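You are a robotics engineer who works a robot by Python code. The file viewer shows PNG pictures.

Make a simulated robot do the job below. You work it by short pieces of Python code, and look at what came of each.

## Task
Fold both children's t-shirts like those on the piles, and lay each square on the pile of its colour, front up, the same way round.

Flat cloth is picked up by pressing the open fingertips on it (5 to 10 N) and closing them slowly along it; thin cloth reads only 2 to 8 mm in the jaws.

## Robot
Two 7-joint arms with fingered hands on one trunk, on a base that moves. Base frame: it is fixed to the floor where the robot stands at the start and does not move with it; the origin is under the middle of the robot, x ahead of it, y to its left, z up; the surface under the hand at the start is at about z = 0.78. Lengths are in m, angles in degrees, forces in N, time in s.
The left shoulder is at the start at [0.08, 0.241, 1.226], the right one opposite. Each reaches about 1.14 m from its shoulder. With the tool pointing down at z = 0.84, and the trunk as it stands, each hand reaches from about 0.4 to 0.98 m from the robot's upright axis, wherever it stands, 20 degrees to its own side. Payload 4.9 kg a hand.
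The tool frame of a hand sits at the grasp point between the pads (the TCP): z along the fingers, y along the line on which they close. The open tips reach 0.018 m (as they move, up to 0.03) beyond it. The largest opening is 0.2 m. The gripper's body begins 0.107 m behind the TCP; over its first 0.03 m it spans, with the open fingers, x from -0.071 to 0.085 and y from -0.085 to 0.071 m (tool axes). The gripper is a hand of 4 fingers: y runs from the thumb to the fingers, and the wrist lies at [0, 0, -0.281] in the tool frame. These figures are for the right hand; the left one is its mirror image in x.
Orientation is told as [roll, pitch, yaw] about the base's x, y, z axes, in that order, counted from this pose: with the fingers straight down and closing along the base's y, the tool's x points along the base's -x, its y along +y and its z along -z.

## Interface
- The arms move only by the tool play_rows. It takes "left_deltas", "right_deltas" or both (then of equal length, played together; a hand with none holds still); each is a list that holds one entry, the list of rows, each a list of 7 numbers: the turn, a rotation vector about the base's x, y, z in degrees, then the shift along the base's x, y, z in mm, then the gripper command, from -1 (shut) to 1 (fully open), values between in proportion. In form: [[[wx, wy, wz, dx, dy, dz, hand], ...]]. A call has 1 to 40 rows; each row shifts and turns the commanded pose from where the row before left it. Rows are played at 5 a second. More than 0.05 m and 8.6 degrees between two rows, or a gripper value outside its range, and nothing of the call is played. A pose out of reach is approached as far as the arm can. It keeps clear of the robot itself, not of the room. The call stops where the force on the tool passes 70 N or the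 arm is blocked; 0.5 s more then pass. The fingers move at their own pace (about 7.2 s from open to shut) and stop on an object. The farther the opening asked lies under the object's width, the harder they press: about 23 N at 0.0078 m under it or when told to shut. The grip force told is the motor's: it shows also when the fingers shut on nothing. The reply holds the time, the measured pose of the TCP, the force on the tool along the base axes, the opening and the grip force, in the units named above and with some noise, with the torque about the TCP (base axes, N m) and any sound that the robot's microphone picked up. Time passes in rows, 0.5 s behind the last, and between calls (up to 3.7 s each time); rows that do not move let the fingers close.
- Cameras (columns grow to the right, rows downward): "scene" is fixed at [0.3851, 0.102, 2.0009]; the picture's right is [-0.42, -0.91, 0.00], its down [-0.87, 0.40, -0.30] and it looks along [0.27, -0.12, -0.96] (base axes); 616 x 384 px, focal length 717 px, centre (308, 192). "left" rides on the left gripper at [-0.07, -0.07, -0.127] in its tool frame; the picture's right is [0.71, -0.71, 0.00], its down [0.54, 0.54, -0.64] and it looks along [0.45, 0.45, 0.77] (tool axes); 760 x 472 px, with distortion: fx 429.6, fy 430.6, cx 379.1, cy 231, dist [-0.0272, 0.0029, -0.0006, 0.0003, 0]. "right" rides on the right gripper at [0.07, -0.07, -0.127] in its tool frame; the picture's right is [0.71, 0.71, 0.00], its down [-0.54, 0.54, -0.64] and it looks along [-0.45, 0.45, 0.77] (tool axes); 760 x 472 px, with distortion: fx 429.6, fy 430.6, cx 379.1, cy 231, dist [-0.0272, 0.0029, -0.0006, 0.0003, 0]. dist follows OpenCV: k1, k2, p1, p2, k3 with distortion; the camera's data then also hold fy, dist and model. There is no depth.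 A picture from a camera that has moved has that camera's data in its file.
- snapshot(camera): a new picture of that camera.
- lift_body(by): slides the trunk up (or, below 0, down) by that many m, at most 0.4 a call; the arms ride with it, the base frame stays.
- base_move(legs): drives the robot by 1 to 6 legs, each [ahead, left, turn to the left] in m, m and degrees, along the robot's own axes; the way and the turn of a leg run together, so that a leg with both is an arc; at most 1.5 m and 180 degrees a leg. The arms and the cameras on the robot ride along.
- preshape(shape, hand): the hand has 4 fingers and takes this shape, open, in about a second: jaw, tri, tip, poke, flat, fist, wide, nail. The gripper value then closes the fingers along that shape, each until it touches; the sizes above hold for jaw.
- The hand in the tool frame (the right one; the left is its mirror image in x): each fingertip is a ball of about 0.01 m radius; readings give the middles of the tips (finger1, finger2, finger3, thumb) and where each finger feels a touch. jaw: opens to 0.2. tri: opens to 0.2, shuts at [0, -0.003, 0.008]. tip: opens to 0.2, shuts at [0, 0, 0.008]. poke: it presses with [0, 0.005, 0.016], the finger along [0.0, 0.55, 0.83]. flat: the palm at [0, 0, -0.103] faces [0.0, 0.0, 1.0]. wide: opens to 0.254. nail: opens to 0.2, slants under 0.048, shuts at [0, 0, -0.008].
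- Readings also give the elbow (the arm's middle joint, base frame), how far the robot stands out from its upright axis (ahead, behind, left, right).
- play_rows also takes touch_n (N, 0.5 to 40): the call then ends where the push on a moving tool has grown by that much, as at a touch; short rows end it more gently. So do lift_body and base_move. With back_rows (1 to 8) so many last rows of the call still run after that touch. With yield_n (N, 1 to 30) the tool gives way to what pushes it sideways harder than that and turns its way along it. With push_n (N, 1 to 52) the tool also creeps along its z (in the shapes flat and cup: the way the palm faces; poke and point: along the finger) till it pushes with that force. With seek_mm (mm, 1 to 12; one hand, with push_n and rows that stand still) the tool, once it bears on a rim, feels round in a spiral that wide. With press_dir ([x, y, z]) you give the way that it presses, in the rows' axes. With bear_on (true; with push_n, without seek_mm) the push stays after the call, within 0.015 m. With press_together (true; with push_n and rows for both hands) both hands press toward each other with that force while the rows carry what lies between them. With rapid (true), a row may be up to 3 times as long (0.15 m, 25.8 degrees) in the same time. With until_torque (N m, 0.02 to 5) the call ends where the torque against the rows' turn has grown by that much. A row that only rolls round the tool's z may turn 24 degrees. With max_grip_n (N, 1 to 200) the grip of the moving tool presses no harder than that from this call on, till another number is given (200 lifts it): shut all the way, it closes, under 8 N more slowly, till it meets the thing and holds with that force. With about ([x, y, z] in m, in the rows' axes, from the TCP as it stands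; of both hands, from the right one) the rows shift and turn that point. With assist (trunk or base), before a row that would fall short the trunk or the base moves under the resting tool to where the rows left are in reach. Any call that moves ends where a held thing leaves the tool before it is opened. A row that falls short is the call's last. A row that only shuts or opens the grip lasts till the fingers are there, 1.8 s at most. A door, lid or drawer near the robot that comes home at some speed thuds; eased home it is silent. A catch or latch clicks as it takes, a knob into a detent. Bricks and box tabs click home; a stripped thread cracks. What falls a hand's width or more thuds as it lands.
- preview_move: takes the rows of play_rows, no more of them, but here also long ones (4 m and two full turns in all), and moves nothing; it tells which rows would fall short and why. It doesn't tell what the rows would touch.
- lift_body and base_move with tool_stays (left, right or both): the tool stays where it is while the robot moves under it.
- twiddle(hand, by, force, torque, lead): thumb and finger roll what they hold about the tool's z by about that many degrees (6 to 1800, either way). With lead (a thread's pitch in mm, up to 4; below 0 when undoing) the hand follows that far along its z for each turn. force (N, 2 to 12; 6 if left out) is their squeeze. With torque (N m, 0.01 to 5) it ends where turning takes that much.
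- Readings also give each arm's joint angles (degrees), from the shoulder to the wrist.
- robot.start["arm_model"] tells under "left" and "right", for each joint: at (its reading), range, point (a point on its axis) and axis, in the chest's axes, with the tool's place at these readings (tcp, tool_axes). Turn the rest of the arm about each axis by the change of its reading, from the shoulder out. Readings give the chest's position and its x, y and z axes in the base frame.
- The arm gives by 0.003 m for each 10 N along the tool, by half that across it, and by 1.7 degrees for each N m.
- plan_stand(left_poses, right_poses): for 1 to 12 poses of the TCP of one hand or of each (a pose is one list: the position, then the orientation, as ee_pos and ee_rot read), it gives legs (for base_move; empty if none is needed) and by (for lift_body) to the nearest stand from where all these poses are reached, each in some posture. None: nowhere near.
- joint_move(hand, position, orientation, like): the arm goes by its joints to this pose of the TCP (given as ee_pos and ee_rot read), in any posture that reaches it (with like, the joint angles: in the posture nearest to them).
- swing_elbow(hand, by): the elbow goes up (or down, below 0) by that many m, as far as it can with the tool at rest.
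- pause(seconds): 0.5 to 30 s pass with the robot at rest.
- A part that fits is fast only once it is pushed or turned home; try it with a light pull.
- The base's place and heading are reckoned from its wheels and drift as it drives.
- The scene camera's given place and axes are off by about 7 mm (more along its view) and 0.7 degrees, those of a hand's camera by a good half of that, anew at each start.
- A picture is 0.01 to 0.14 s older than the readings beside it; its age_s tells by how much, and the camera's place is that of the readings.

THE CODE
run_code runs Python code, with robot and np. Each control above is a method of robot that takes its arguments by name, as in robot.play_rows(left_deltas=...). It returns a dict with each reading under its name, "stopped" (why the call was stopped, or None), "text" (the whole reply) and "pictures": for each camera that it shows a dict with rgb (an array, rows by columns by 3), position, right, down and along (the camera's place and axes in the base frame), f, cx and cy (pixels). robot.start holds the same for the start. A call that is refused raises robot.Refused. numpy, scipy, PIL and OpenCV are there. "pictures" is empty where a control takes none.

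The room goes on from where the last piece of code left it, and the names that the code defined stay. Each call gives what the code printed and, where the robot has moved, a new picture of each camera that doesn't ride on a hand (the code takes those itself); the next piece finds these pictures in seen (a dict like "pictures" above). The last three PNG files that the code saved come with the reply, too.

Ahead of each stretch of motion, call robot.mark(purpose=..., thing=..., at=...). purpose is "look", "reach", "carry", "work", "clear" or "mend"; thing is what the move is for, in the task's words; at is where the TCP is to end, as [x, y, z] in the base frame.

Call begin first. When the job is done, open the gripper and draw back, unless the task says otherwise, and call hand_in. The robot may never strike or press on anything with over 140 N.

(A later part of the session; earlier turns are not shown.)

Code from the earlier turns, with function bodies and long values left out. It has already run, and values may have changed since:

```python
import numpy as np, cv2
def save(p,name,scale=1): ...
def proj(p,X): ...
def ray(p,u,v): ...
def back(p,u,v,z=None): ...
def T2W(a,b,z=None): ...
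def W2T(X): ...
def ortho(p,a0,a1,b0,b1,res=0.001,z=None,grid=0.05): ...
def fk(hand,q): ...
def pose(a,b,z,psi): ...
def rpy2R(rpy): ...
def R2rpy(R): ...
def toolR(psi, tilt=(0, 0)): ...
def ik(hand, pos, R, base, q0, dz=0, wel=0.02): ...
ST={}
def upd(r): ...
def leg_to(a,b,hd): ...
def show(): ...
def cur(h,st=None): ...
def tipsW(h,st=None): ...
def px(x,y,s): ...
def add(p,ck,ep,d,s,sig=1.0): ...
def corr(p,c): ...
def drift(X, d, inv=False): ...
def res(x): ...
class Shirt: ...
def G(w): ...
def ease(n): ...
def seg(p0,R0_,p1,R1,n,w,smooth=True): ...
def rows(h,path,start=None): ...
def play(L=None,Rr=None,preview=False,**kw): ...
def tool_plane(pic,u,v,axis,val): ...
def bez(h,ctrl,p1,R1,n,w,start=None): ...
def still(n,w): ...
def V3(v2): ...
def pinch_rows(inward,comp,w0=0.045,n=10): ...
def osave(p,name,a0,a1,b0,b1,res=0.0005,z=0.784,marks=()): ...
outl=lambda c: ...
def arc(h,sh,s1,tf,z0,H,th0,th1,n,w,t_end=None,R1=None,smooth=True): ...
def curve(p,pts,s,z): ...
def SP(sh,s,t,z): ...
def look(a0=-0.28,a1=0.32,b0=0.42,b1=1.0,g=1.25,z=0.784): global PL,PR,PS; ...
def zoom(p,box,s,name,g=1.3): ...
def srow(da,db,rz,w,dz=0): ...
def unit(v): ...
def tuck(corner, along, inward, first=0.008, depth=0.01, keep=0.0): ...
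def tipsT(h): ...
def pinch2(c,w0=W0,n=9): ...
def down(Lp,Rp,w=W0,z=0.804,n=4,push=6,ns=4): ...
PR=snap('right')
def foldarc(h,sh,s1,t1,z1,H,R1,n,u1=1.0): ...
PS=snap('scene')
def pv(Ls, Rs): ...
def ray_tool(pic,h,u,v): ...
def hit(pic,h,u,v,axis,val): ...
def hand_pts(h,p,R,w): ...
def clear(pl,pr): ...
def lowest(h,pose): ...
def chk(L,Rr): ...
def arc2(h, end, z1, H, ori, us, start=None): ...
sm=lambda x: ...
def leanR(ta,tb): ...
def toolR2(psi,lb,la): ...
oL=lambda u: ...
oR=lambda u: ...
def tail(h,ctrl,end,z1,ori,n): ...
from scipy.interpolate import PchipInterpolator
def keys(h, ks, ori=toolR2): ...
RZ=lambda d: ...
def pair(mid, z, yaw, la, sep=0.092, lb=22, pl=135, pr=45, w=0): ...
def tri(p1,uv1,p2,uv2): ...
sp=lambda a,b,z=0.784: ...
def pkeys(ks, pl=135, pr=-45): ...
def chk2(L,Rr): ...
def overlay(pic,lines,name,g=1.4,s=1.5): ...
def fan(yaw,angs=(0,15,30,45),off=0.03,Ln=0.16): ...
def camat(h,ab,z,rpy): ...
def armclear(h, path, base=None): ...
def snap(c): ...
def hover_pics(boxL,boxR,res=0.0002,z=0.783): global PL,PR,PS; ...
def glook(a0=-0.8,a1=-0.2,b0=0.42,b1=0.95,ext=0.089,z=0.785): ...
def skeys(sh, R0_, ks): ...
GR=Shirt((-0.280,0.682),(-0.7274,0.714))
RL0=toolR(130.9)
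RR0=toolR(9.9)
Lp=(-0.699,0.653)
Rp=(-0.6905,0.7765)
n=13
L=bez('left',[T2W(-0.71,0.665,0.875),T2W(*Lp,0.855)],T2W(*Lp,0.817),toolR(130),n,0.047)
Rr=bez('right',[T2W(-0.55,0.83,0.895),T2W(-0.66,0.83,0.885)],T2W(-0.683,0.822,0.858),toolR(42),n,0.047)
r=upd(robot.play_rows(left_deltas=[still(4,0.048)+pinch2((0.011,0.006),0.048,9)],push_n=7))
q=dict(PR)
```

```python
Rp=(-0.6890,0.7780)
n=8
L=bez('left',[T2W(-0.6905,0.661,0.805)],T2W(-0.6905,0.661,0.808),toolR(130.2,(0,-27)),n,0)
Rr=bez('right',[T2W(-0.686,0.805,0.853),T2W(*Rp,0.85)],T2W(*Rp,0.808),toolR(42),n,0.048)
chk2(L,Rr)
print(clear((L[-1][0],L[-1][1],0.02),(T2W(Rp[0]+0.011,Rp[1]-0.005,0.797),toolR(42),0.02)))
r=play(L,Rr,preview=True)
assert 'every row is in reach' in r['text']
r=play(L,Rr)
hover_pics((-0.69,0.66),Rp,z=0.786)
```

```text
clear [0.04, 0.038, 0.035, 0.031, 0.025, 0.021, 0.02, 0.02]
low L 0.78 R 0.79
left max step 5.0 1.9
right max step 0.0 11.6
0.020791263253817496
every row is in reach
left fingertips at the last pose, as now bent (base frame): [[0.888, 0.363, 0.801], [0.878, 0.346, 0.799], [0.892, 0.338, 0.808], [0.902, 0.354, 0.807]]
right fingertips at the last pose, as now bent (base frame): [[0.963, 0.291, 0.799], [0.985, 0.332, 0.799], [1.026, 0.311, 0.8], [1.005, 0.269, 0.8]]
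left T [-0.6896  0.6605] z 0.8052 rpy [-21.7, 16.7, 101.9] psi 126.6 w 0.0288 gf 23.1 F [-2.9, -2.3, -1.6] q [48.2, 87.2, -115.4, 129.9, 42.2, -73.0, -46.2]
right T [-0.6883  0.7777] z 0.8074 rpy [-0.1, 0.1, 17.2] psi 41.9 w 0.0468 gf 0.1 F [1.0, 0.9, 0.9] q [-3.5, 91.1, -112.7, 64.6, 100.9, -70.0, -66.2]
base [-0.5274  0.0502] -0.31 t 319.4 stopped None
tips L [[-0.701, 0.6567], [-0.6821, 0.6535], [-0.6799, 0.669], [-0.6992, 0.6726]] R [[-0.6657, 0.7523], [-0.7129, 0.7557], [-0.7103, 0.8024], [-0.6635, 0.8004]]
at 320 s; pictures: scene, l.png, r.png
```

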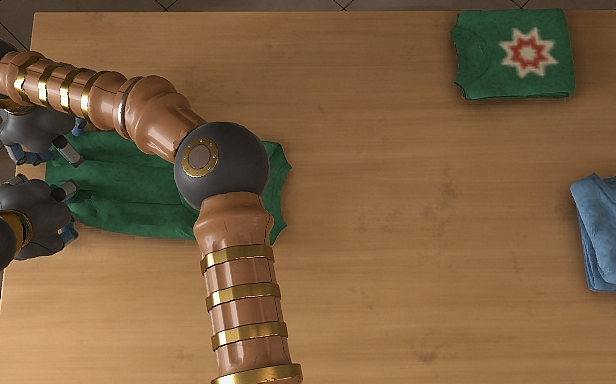

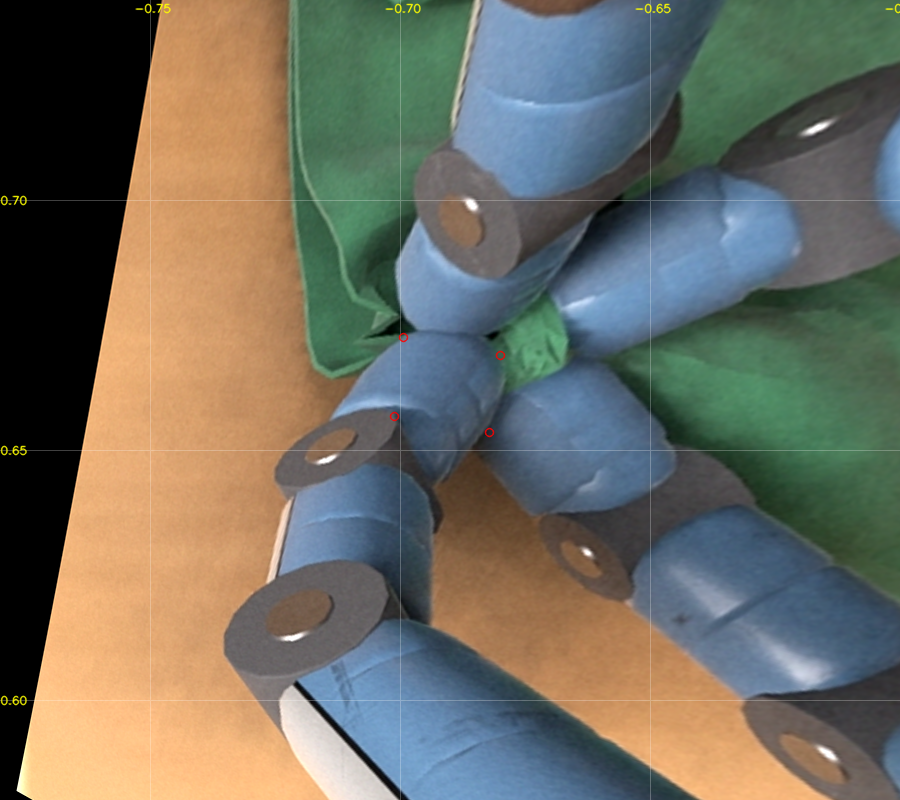

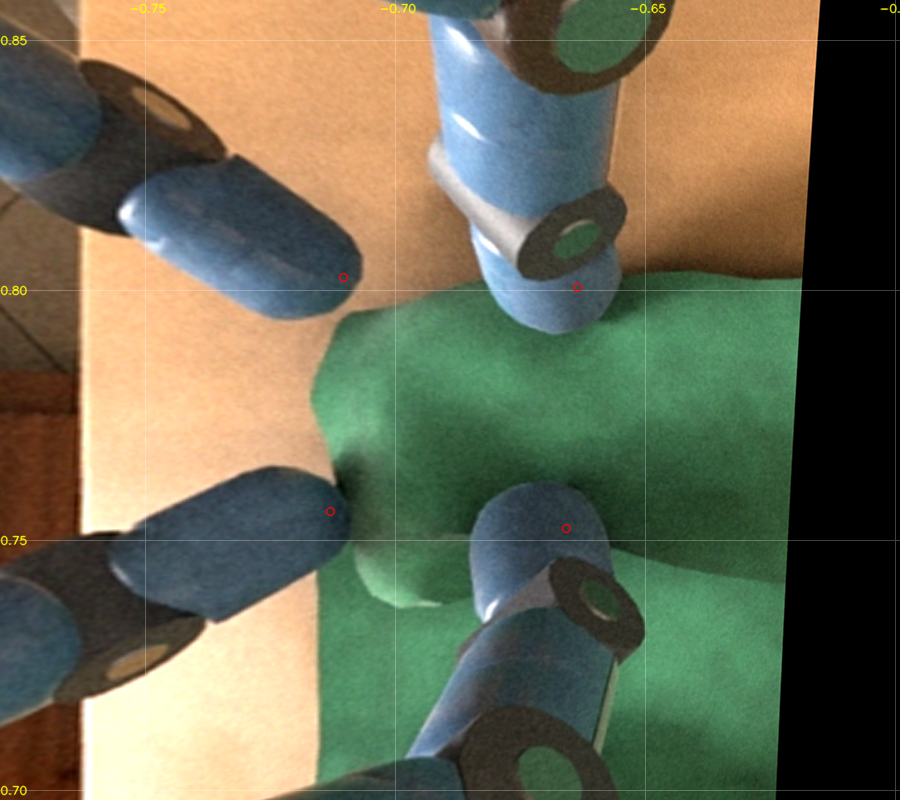

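```python
r=upd(robot.play_rows(right_deltas=[[srow(0,-0.0025,0,0.048,-0.002)]+still(3,0.048)+pinch2((0.011,-0.004),0.048,9)],push_n=7)); show()
print(ST['right_fingertips'])
glook()
```

```text
left T [-0.6897  0.6605] z 0.8052 rpy [-21.7, 16.7, 101.9] psi 126.6 w 0.0288 gf 23.0 F [-3.0, -1.7, -1.8] q [48.2, 87.2, -115.4, 129.9, 42.3, -73.0, -46.2]
right T [-0.6782  0.7725] z 0.7971 rpy [0.0, 0.0, 17.3] psi 42.0 w 0.0297 gf 22.9 F [2.8, 4.2, 8.4] q [-1.9, 90.4, -112.7, 66.8, 99.4, -69.3, -65.2]
base [-0.5274  0.0502] -0.31 t 323.2 stopped None
[[0.0137, -0.0003, 0.0011], [-0.0012, 0.0131, 0.0028], [-0.0141, -0.0014, 0.002], [-0.0005, -0.0162, 0.0029]]
at 323 s; pictures: scene, l.png, r.png, o1.png
```

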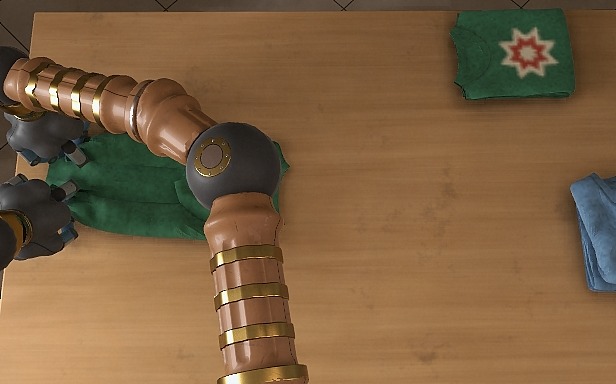

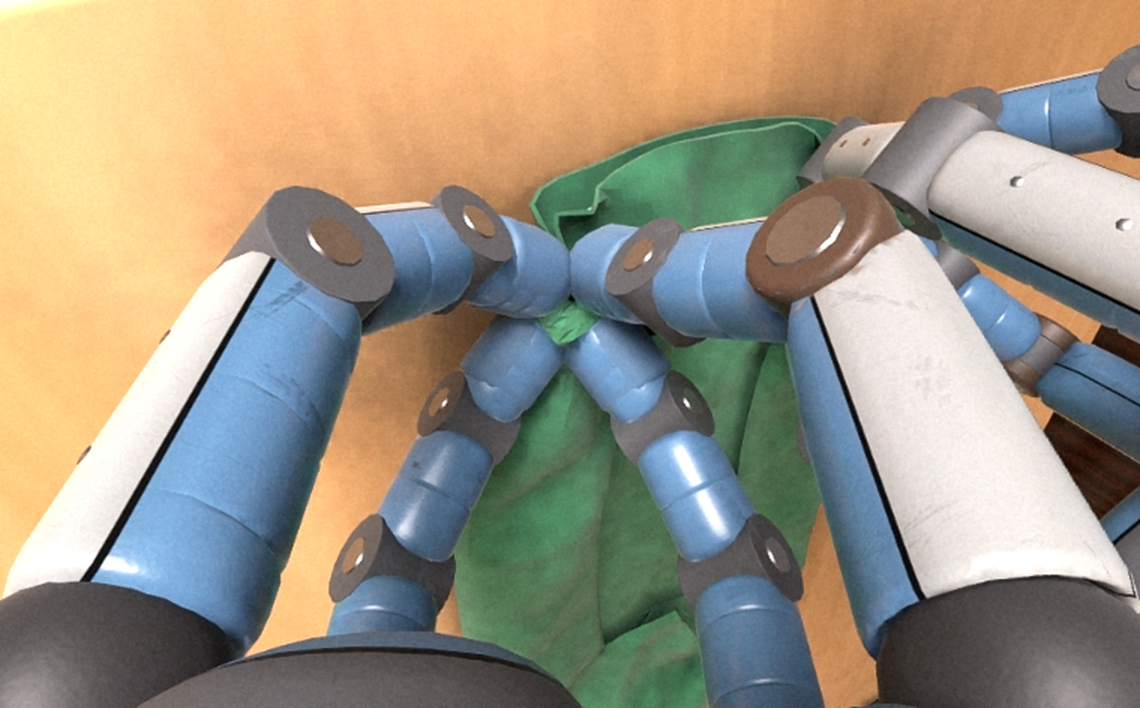

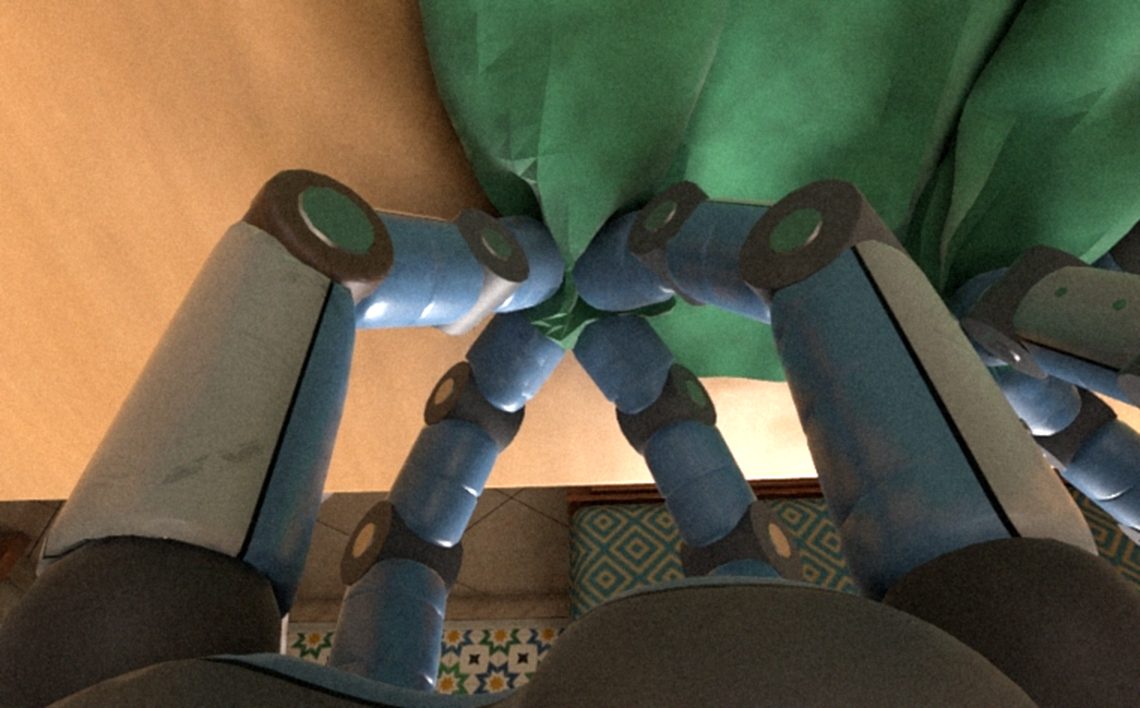

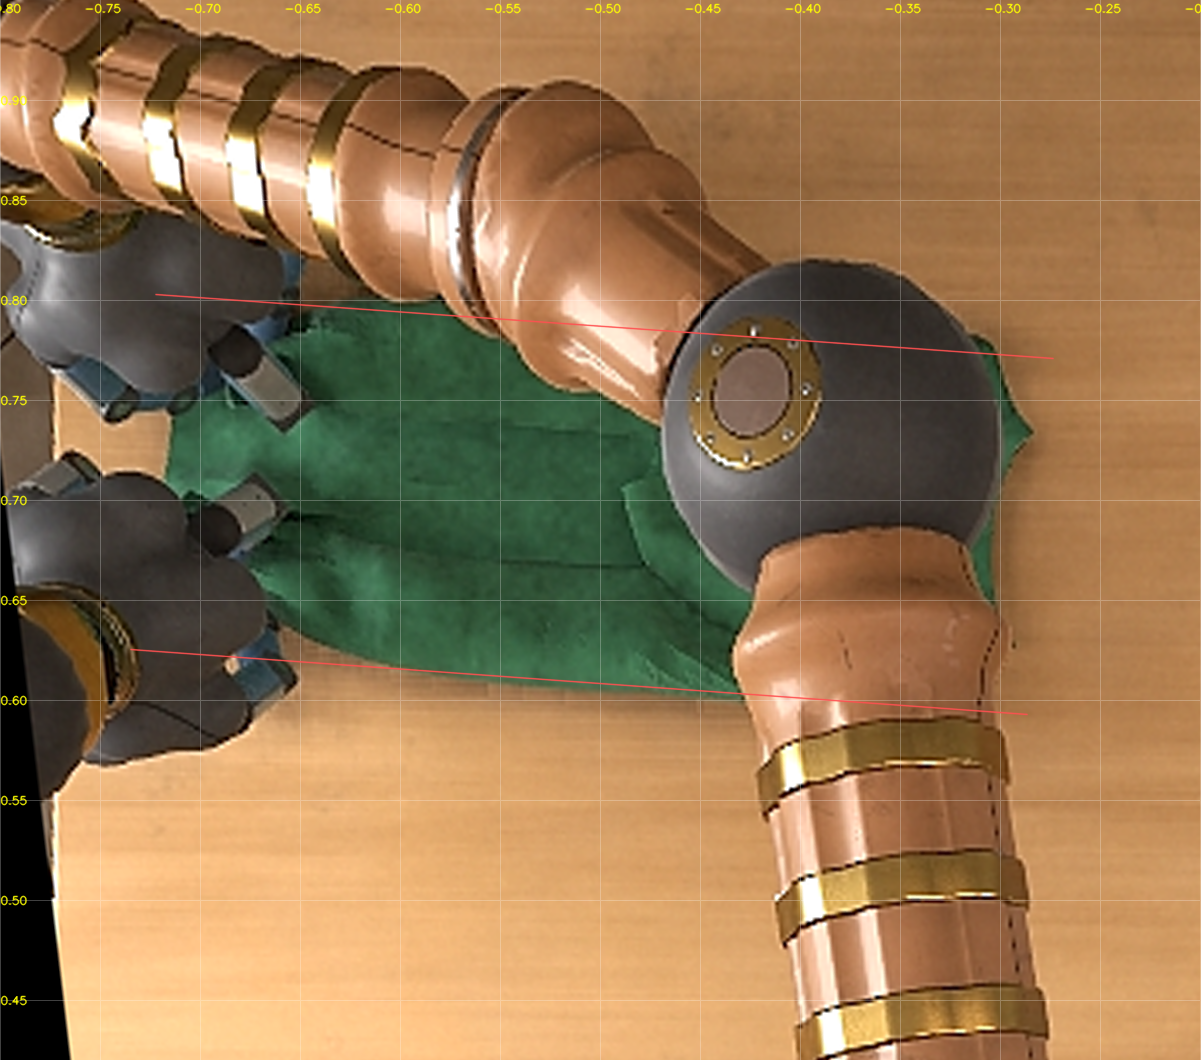

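```python
GR=Shirt((-0.288,0.6815),(-0.735,0.716))
print([GR.st(W2T(cur(h)[0])) for h in ('left','right')])
YG=-4.4
oL=lambda u: RZ(YG)@toolR2(130.2-YG,-27+6*sm(u/0.5),46*u)
oR=lambda u: RZ(YG)@toolR2(42-YG,13*sm(u/0.6),46*u)
N=28; us=ease(N)
FL=arc2('left',GR.P(0.086,-0.056),0.838,0.10,oL,us); FR=arc2('right',GR.P(0.083,0.056),0.838,0.10,oR,us)
chk2(FL,FR); print(armclear('left',FL[::3]),armclear('right',FR[::3]))
r=play(FL,FR,preview=True)
assert 'every row is in reach' in r['text']
robot.mark(purpose='work',thing='green t-shirt, fold in half',at=[float(x) for x in FL[-1][0]])
r=play(FL,FR)
glook(-0.72,-0.12)
```

```text
[array([ 0.3989, -0.0519]), array([0.396 , 0.0608])]
clear [0.02, 0.02, 0.021, 0.021, 0.021, 0.021, 0.021, 0.021, 0.022, 0.022, 0.022, 0.023, 0.023, 0.024, 0.024, 0.024, 0.024, 0.024, 0.024, 0.024, 0.024, 0.024, 0.024, 0.024, 0.024, 0.024, 0.024, 0.024]
low L 0.788 R 0.785
left max step 2.1 22.1
right max step 2.4 22.2
([0.282, 0.308, 0.34, 0.369, 0.383, 0.376, 0.349, 0.311, 0.272, 0.24], array([ -28.,   97., -130.,   77.,   89., -100.,  -48.]), array([-0.543,  0.516,  1.251])) ([0.304, 0.329, 0.357, 0.381, 0.391, 0.383, 0.358, 0.32, 0.28, 0.248], array([  52.,   72.,  -95.,   83.,  121.,  -72., -117.]), array([0.015, 0.423, 1.09 ]))
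every row is in reach
left fingertips at the last pose, as now bent (base frame): [[0.732, 0.091, 0.842], [0.725, 0.08, 0.828], [0.737, 0.067, 0.832], [0.745, 0.079, 0.846]]
right fingertips at the last pose, as now bent (base frame): [[0.817, 0.019, 0.828], [0.824, 0.032, 0.842], [0.842, 0.025, 0.839], [0.836, 0.013, 0.824]]
left T [-0.376  0.632] z 0.8377 rpy [-46.5, -19.6, 105.2] psi 129.9 w 0.0286 gf 22.8 F [-1.5, -2.2, -2.5] q [-23.1, 93.0, -122.7, 79.5, 81.7, -105.0, -46.4]
right T [-0.366   0.7436] z 0.8353 rpy [41.9, -24.3, 13.3] psi 38.0 w 0.0291 gf 23.4 F [5.2, 0.1, -2.0] q [51.7, 72.7, -95.6, 83.8, 120.1, -70.0, -115.4]
base [-0.5274  0.0502] -0.31 t 329.9 stopped None
at 330 s; pictures: scene, l.png, r.png, o1.png
```

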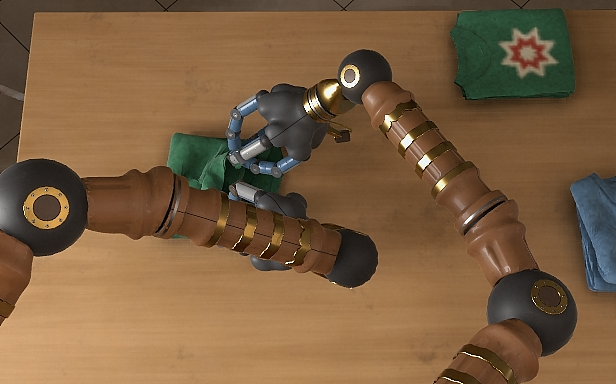

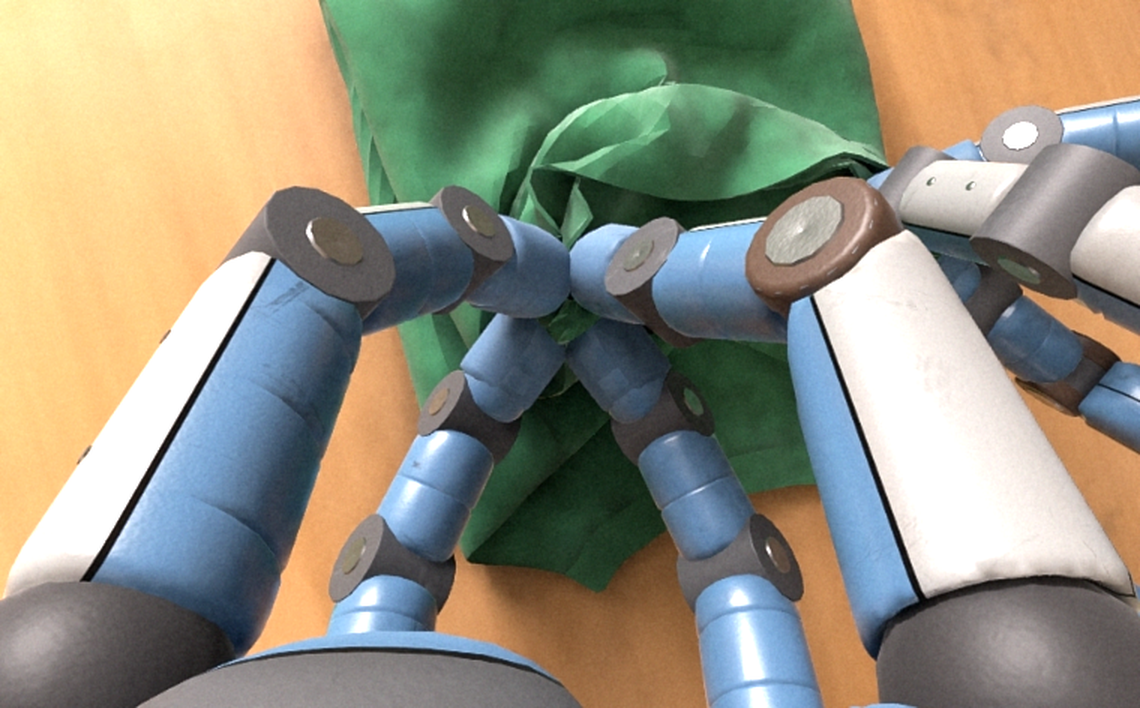

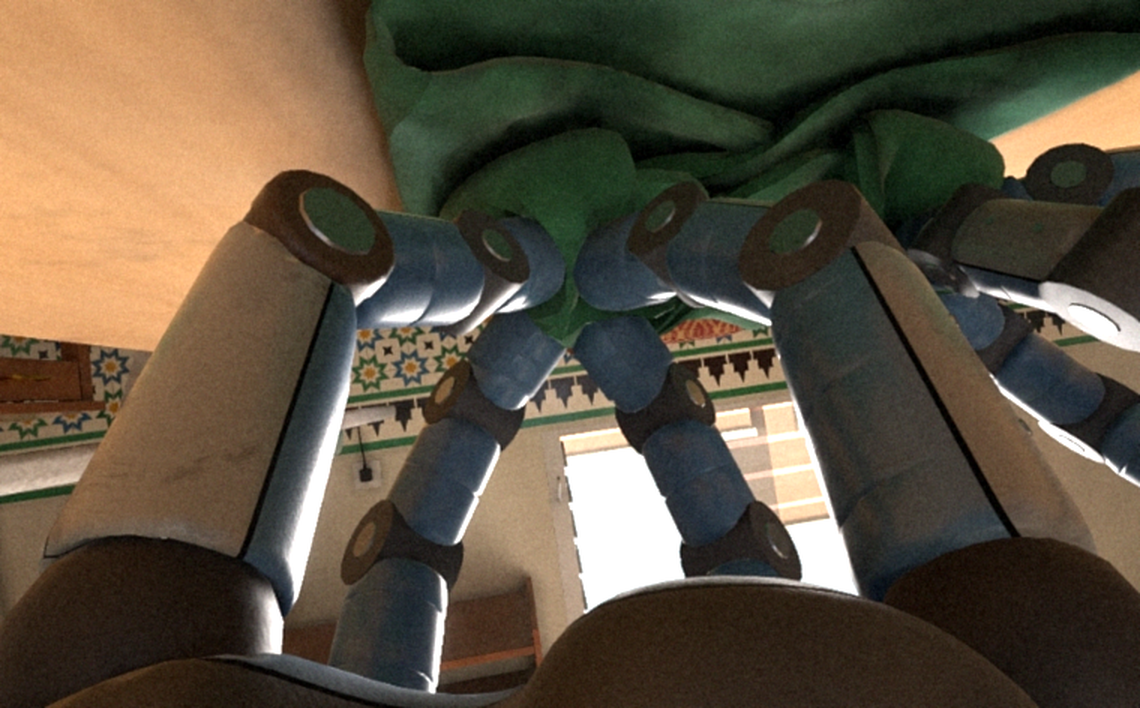

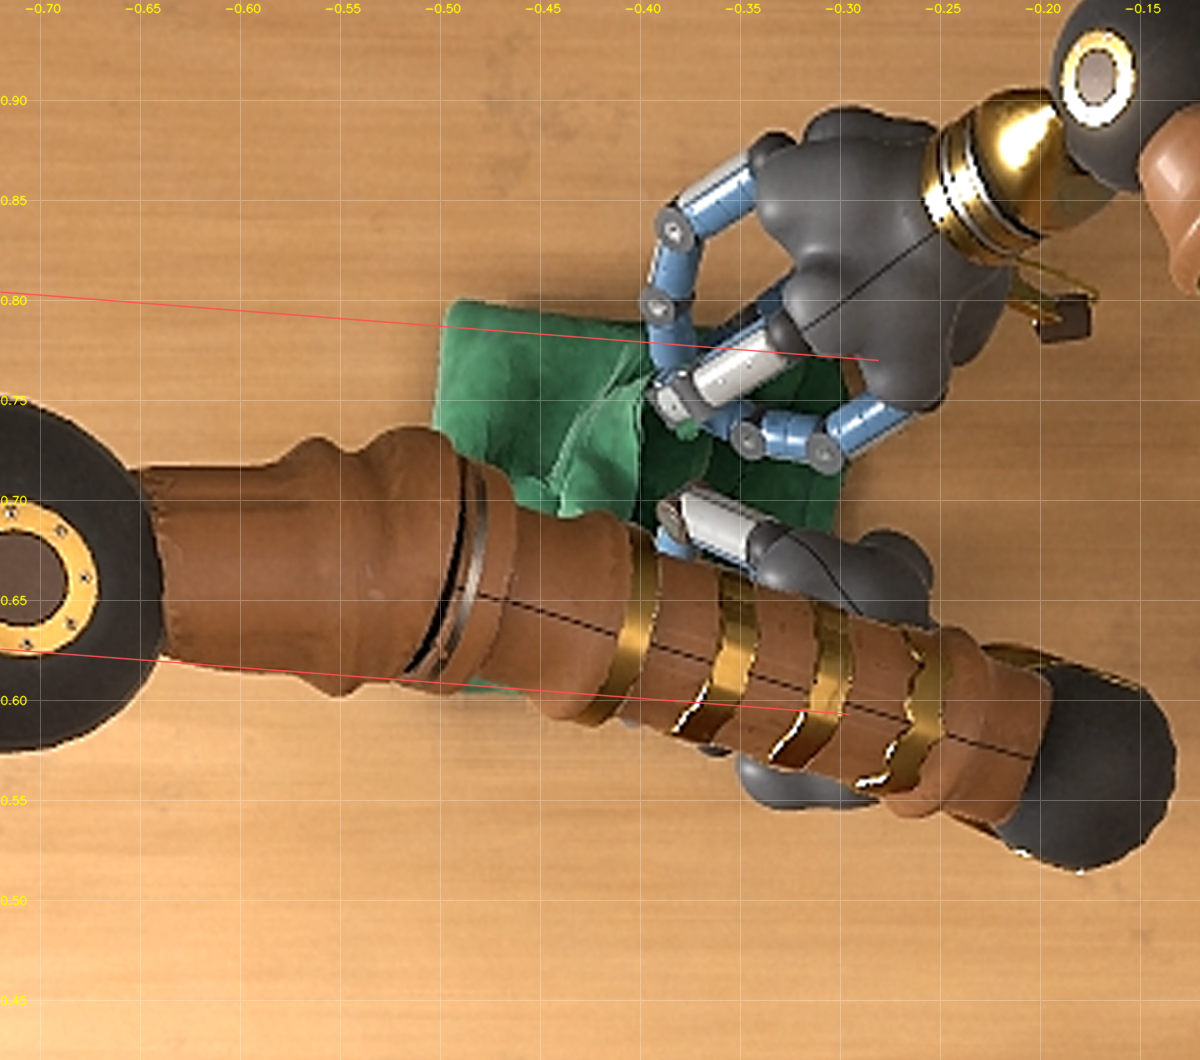

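```python
def gkeys(sh,psi,yg,ks):
    # ks: (row, s, t, z, lb, la, w, dpsi)
    ks=np.array(ks,float); f=PchipInterpolator(ks[:,0],ks[:,1:],axis=0)
    return [(SP(sh,s,t,z),RZ(yg)@toolR2(psi-yg+dp,lb,la),w) for s,t,z,lb,la,w,dp in f(np.arange(1,int(ks[-1,0])+1))]
L=gkeys(GR,130.2,YG,[(0,0.084,-0.056,0.838,-21,46,0.036,0),(3,0.084,-0.058,0.839,-21,38,0.05,0),(7,0.087,-0.062,0.838,-19,16,0.052,0),(10,0.080,-0.063,0.832,-16,0,0.052,0),(14,0.040,-0.072,0.826,-11,-7,0.052,0),(19,-0.012,-0.090,0.821,-6,-9,0.052,0),(23,-0.005,-0.095,0.880,-3,0,0.047,0)])
Rr=gkeys(GR,42,YG,[(0,0.083,0.056,0.837,13,46,0.036,0),(3,0.083,0.058,0.838,13,38,0.05,0),(7,0.086,0.062,0.837,13,16,0.052,0),(10,0.079,0.064,0.831,13,0,0.052,0),(14,0.040,0.074,0.825,10,-7,0.052,0),(19,-0.012,0.092,0.821,6,-9,0.052,0),(23,-0.005,0.097,0.880,3,0,0.047,0)])
chk2(L,Rr); print([round(lowest('left',x),3) for x in L]); print([round(lowest('right',x),3) for x in Rr])
r=play(L,Rr,preview=True)
assert 'every row is in reach' in r['text']
robot.mark(purpose='clear',thing='green t-shirt, hem',at=[float(x) for x in Rr[-1][0]])
r=play(L,Rr)
glook(-0.72,-0.12)
```

```text
clear [0.016, 0.015, 0.015, 0.017, 0.018, 0.019, 0.02, 0.02, 0.02, 0.02, 0.021, 0.024, 0.027, 0.031, 0.036, 0.043, 0.049, 0.055, 0.059, 0.061, 0.063, 0.065, 0.066]
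low L 0.797 R 0.796
left max step 6.2 21.8
right max step 6.1 21.8
[np.float64(0.801), np.float64(0.8), np.float64(0.801), np.float64(0.801), np.float64(0.803), np.float64(0.804), np.float64(0.806), np.float64(0.807), np.float64(0.807), np.float64(0.807), np.float64(0.805), np.float64(0.803), np.float64(0.802), np.float64(0.8), np.float64(0.799), np.float64(0.798), np.float64(0.797), np.float64(0.797), np.float64(0.797), np.float64(0.802), np.float64(0.817), np.float64(0.838), np.float64(0.861)]
[np.float64(0.803), np.float64(0.803), np.float64(0.803), np.float64(0.803), np.float64(0.804), np.float64(0.806), np.float64(0.807), np.float64(0.808), np.float64(0.808), np.float64(0.807), np.float64(0.805), np.float64(0.803), np.float64(0.801), np.float64(0.8), np.float64(0.799), np.float64(0.798), np.float64(0.797), np.float64(0.796), np.float64(0.797), np.float64(0.802), np.float64(0.817), np.float64(0.838), np.float64(0.861)]
every row is in reach
left fingertips at the last pose, as now bent (base frame): [[0.653, 0.032, 0.877], [0.643, 0.016, 0.877], [0.658, 0.007, 0.878], [0.669, 0.023, 0.877]]
right fingertips at the last pose, as now bent (base frame): [[0.809, -0.08, 0.879], [0.819, -0.062, 0.878], [0.835, -0.073, 0.877], [0.826, -0.09, 0.877]]
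left T [-0.2909  0.5874] z 0.8798 rpy [-2.2, 2.1, 105.5] psi 130.2 w 0.0468 gf 0.0 F [-1.0, -1.3, -1.8] q [-3.1, 93.8, -101.8, 94.6, 89.4, -78.1, -41.8]
right T [-0.2755  0.7782] z 0.8795 rpy [2.4, 1.9, 17.4] psi 42.1 w 0.0456 gf 0.0 F [1.7, 1.0, 1.3] q [41.8, 99.3, -108.0, 91.6, 101.5, -73.5, -86.1]
base [-0.5275  0.0502] -0.31 t 335.2 stopped None
at 335 s; pictures: scene, l.png, r.png, o1.png
```

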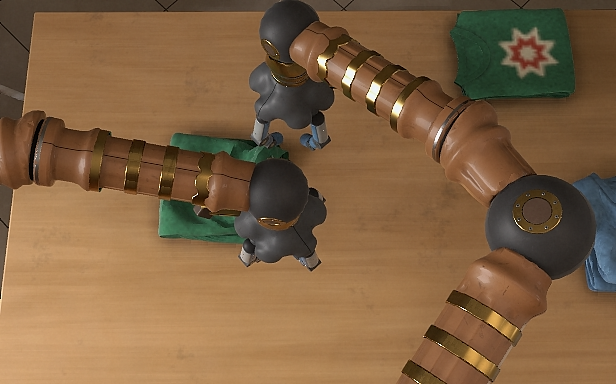

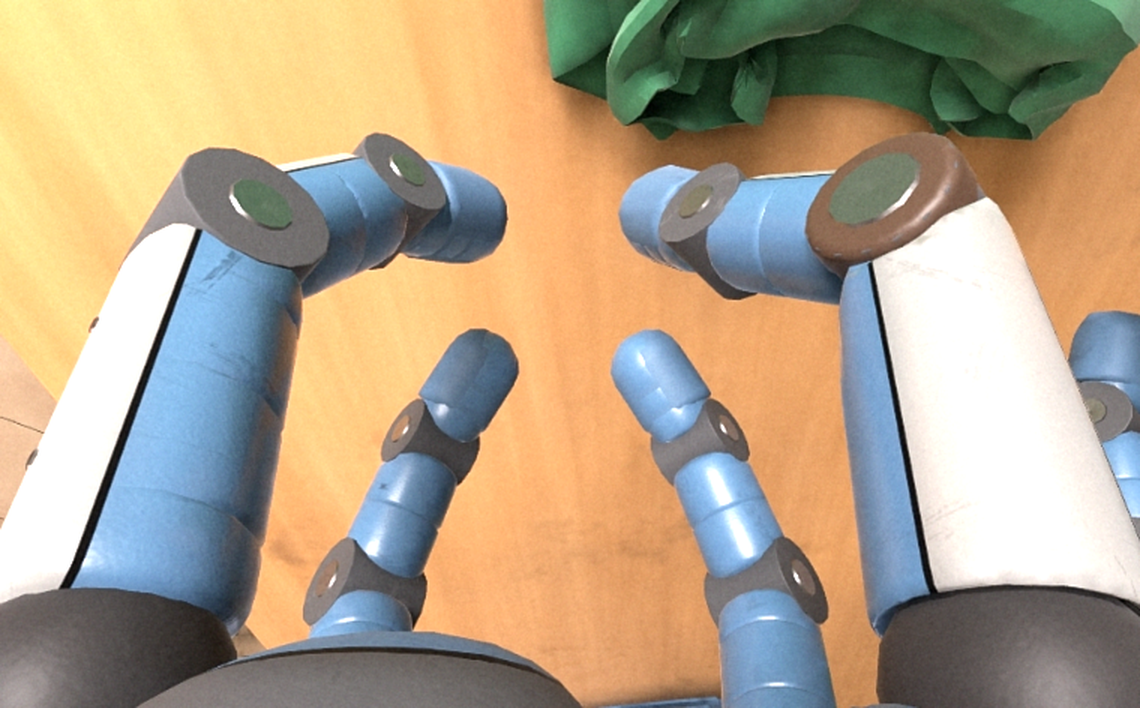

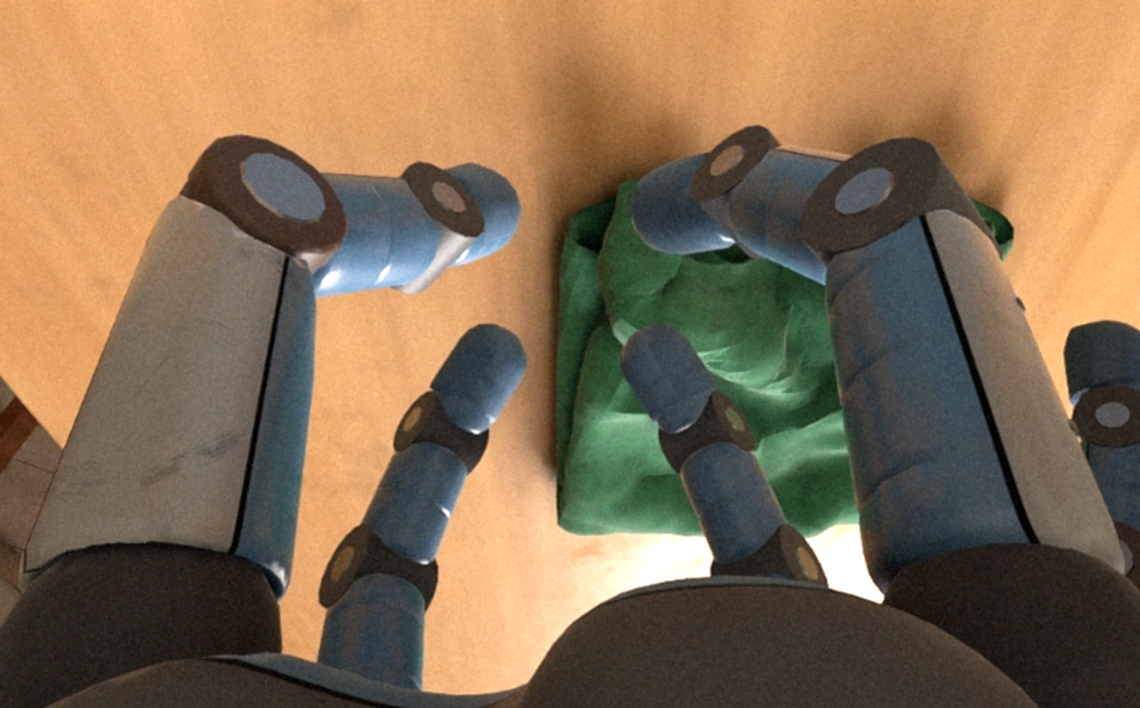

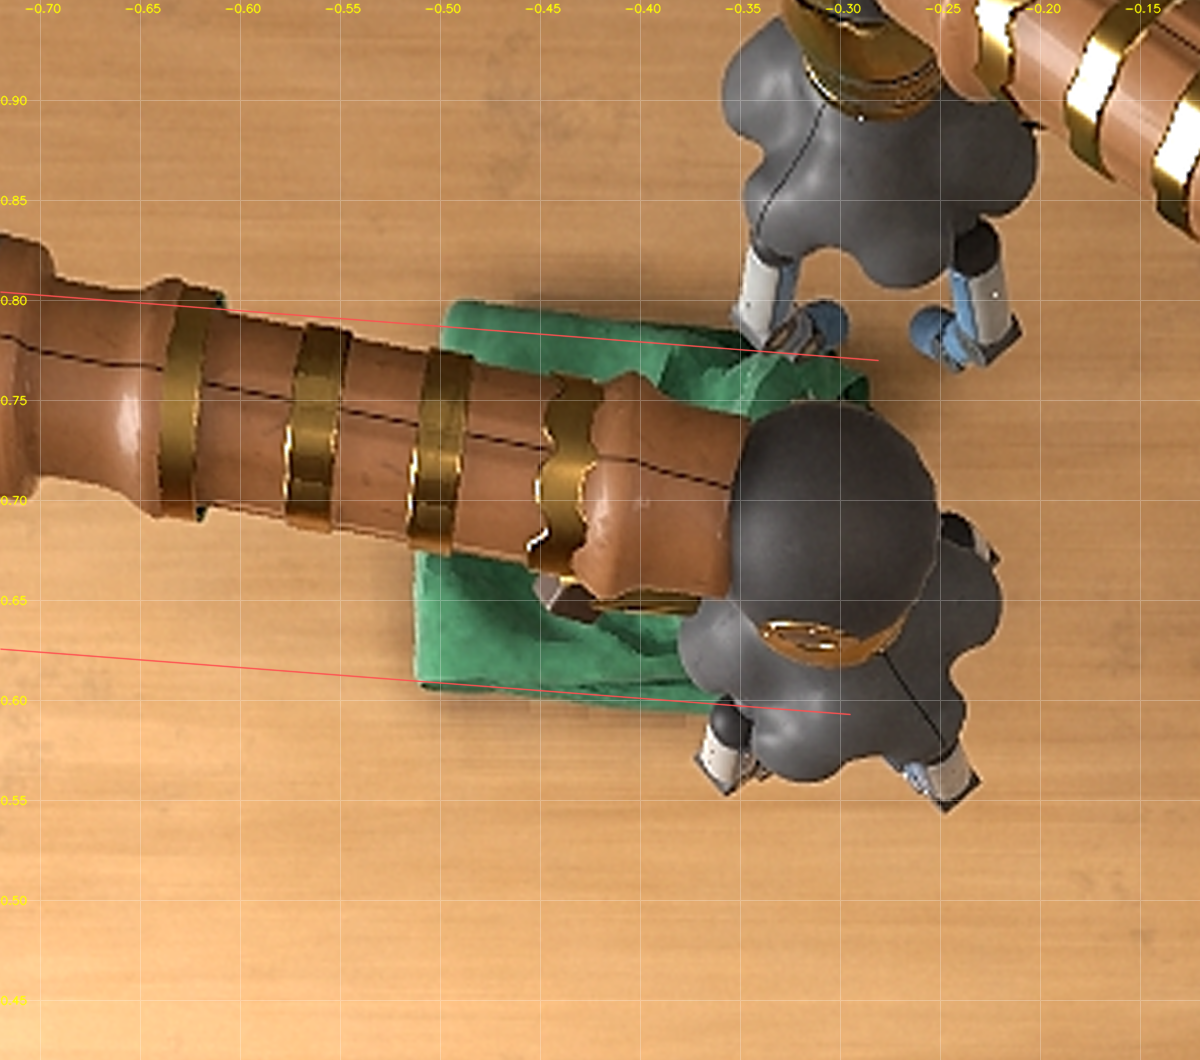

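```python
def gpair(a,b,z,la,sep,lbL,lbR,pl,pr,yaw=2,w=0):
    e=np.array([-np.sin(np.radians(yaw)),np.cos(np.radians(yaw))]); m=np.array([a,b])
    return (T2W(*(m-e*sep/2),z),RZ(yaw)@toolR2(pl,lbL,la),w),(T2W(*(m+e*sep/2),z),RZ(yaw)@toolR2(pr,lbR,la),w)
def test(base,lbL,lbR,pl,pr,dz=0,verbose=False):
    ks=[(base[0]-0.05,0.75,1.02,30,0.125),(-0.05,0.938,1.03,66,0.125),(0.05,0.941,0.94,66,0.125),(0.196,0.946,0.853,52,0.125),(0.205,0.946,0.853,20,0.14),(0.262,0.948,0.842,4,0.22)]
    qL=np.array([25,85,-100,95,85,-85,pl-195.]); qR=np.array([30,90,-100,90,95,-75,-pr-30.]); worst=0; ql=[]
    for k in ks:
        l,rr=gpair(*k,lbL,lbR,pl,pr)
        qL,e1,el=ik('left',l[0],l[1],base,qL,dz); qR,e2,er=ik('right',rr[0],rr[1],base,qR,dz)
        worst=max(worst,e1,e2); ql.append((qL[3],qR[3]))
        if verbose: print(qL.round(0),round(e1,3),el.round(2),qR.round(0),round(e2,3),er.round(2),round(clear((l[0],l[1],0.02),(rr[0],rr[1],0.02)),3),round(lowest('left',l),3),round(lowest('right',rr),3))
    return round(worst,3),np.min(ql,0).round(0)
for lbL,lbR in [(-25,0),(-33,-8)]:
  for ab in (0.15,0.22,0.3):
    for hd in (5,12,20):
        print(lbL,ab,hd,test((ab,0.065,hd),lbL,lbR,135,45))
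```

```text
-25 0.15 5 (np.float64(0.02), array([31., 11.]))
-25 0.15 12 (np.float64(0.06), array([ 2., 11.]))
-25 0.15 20 (np.float64(0.042), array([ 2., 35.]))
-25 0.22 5 (np.float64(0.025), array([51., 11.]))
-25 0.22 12 (np.float64(0.01), array([38., 11.]))
-25 0.22 20 (np.float64(0.061), array([ 2., 29.]))
-25 0.3 5 (np.float64(0.035), array([65., 11.]))
-25 0.3 12 (np.float64(0.019), array([55.,  2.]))
-25 0.3 20 (np.float64(0.002), array([42., 11.]))
-33 0.15 5 (np.float64(0.0), array([48., 17.]))
-33 0.15 12 (np.float64(0.0), array([34., 40.]))
-33 0.15 20 (np.float64(0.059), array([ 2., 53.]))
-33 0.22 5 (np.float64(0.005), array([62., 11.]))
-33 0.22 12 (np.float64(0.0), array([53., 35.]))
-33 0.22 20 (np.float64(0.0), array([39., 50.]))
-33 0.3 5 (np.float64(0.015), array([74., 11.]))
-33 0.3 12 (np.float64(0.0), array([66., 18.]))
-33 0.3 20 (np.float64(0.0), array([56., 43.]))
at 335 s; pictures: none, as the robot has not moved
```

```python
for pl,pr in [(135,45),(225,45),(135,-45)]:
    print(pl,pr); print(test((0.24,0.06,16),-33,-8,pl,pr,verbose=True))
```

```text
135 45
[  -4.  108. -106.  107.   71. -100.  -49.] 0.0 [-0.08  0.5   1.35] [ 55.  89. -85. 106.  96. -64. -70.] 0.0 [0.69 0.58 1.23] 0.031 0.992 0.996
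[  -3.  109. -130.   84.   56.  -96.  -82.] 0.0 [-0.1   0.5   1.34] [  22.   72.  -65.   53.  113.  -52. -106.] 0.0 [0.45 0.64 1.11] 0.031 0.983 0.972
[ -15.   98. -131.   70.   55.  -98.  -80.] 0.0 [-0.01  0.52  1.26] [  31.   65.  -65.   55.  114.  -55. -116.] 0.0 [0.51 0.61 1.05] 0.031 0.893 0.882
[ -28.   87. -125.   49.   58.  -90.  -79.] 0.0 [0.1  0.5  1.18] [  40.   65.  -73.   55.  108.  -62. -119.] 0.0 [0.57 0.59 1.05] 0.031 0.815 0.826
[ -10.   91. -112.   72.   59.  -76.  -63.] 0.0 [-0.04  0.52  1.21] [ 33.  79. -86.  57.  91. -68. -99.] 0.0 [0.53 0.64 1.15] 0.046 0.827 0.83
[  -5.   88. -107.   81.   56.  -70.  -52.] 0.0 [-0.07  0.52  1.2 ] [  24.   83.  -91.   39.   86.  -74. -105.] 0.0 [0.46 0.65 1.17] 0.126 0.818 0.822
(np.float64(0.0), array([49., 39.]))
225 45
[  -4.  108. -106.  107.   71. -100.   41.] 0.0 [-0.08  0.5   1.35] [ 55.  89. -85. 106.  96. -64. -70.] 0.0 [0.69 0.58 1.23] 0.031 0.992 0.996
[  -3.  109. -130.   84.   56.  -96.    8.] 0.0 [-0.1   0.5   1.34] [  22.   72.  -65.   53.  113.  -52. -106.] 0.0 [0.45 0.64 1.11] 0.031 0.983 0.972
[ -15.   98. -131.   70.   55.  -98.   10.] 0.0 [-0.01  0.52  1.26] [  31.   65.  -65.   55.  114.  -55. -116.] 0.0 [0.51 0.61 1.05] 0.031 0.893 0.882
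[ -28.   87. -125.   49.   58.  -90.   11.] 0.0 [0.1  0.5  1.18] [  40.   65.  -73.   55.  108.  -62. -119.] 0.0 [0.57 0.59 1.05] 0.031 0.815 0.826
[ -10.   91. -112.   72.   59.  -76.   27.] 0.0 [-0.04  0.52  1.21] [ 33.  79. -86.  57.  91. -68. -99.] 0.0 [0.53 0.64 1.15] 0.046 0.827 0.83
[  -5.   88. -107.   81.   56.  -70.   38.] 0.0 [-0.07  0.52  1.2 ] [  24.   83.  -91.   39.   86.  -74. -105.] 0.0 [0.46 0.65 1.17] 0.126 0.818 0.822
(np.float64(0.0), array([49., 39.]))
135 -45
[  -4.  108. -106.  107.   71. -100.  -49.] 0.0 [-0.08  0.5   1.35] [ 55.  89. -85. 106.  96. -64.  20.] 0.0 [0.69 0.58 1.23] 0.006 0.992 0.996
[  -3.  109. -130.   84.   56.  -96.  -82.] 0.0 [-0.1   0.5   1.34] [ 22.  72. -65.  53. 113. -52. -16.] 0.0 [0.45 0.64 1.11] 0.006 0.983 0.993
[ -15.   98. -131.   70.   55.  -98.  -80.] 0.0 [-0.01  0.52  1.26] [ 31.  65. -65.  55. 114. -55. -26.] 0.0 [0.51 0.61 1.05] 0.006 0.893 0.903
[ -28.   87. -125.   49.   58.  -90.  -79.] 0.0 [0.1  0.5  1.18] [ 40.  65. -73.  55. 108. -62. -29.] 0.0 [0.57 0.59 1.05] 0.006 0.815 0.826
[ -10.   91. -112.   72.   59.  -76.  -63.] 0.0 [-0.04  0.52  1.21] [ 33.  79. -86.  57.  91. -68.  -9.] 0.0 [0.53 0.64 1.15] 0.021 0.827 0.83
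[  -5.   88. -107.   81.   56.  -70.  -52.] 0.0 [-0.07  0.52  1.2 ] [ 24.  83. -91.  39.  86. -74. -15.] 0.0 [0.46 0.65 1.17] 0.079 0.818 0.822
(np.float64(0.0), array([49., 39.]))
at 335 s; pictures: none, as the robot has not moved
```

```python
Lp=(-0.486,0.631)
n=11
L=bez('left',[T2W(-0.42,0.61,0.895),T2W(*Lp,0.88)],T2W(*Lp,0.828),toolR(130.6),n,0.047)
chk(L,None)
r=play(L,None,preview=True)
assert 'every row is in reach' in r['text']
robot.mark(purpose='reach',thing='green t-shirt, near corner of the fold edge',at=[float(x) for x in T2W(*Lp,0.805)])
r=play(L,None)
hover_pics(Lp,(-0.33,0.70),z=0.793)
q=dict(PS); q['rgb']=np.clip(PS['rgb']*1.5,0,255); osave(q,'o1.png',-0.56,-0.24,0.56,0.84,0.0003,z=0.80)
```

```text
clear [0.066, 0.072, 0.058, 0.053, 0.057, 0.067, 0.077, 0.086, 0.093, 0.097, 0.099]
low L 0.81 R 0.86
left max step 0.4 30.3
every row is in reach
left fingertips at the last pose, as now bent (base frame): [[0.767, 0.21, 0.82], [0.744, 0.169, 0.82], [0.785, 0.147, 0.82], [0.808, 0.187, 0.82]]
left T [-0.4867  0.6306] z 0.8266 rpy [-0.1, 0.1, 105.8] psi 130.5 w 0.0473 gf 0.1 F [-3.1, -1.5, -0.6] q [20.1, 91.3, -106.7, 107.1, 85.8, -73.6, -51.8]
right T [-0.2753  0.7781] z 0.8802 rpy [2.4, 1.9, 17.5] psi 42.2 w 0.0456 gf 0.0 F [1.4, 0.6, -0.6] q [41.8, 99.0, -108.2, 91.4, 101.3, -73.3, -86.3]
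base [-0.5274  0.0502] -0.31 t 338.6 stopped None
tips L [[-0.5114, 0.6092], [-0.4656, 0.6064], [-0.4612, 0.6522], [-0.5081, 0.6553]] R [[-0.2522, 0.7526], [-0.3006, 0.7551], [-0.298, 0.8039], [-0.251, 0.8001]]
at 339 s; pictures: scene, l.png, r.png, o1.png
```

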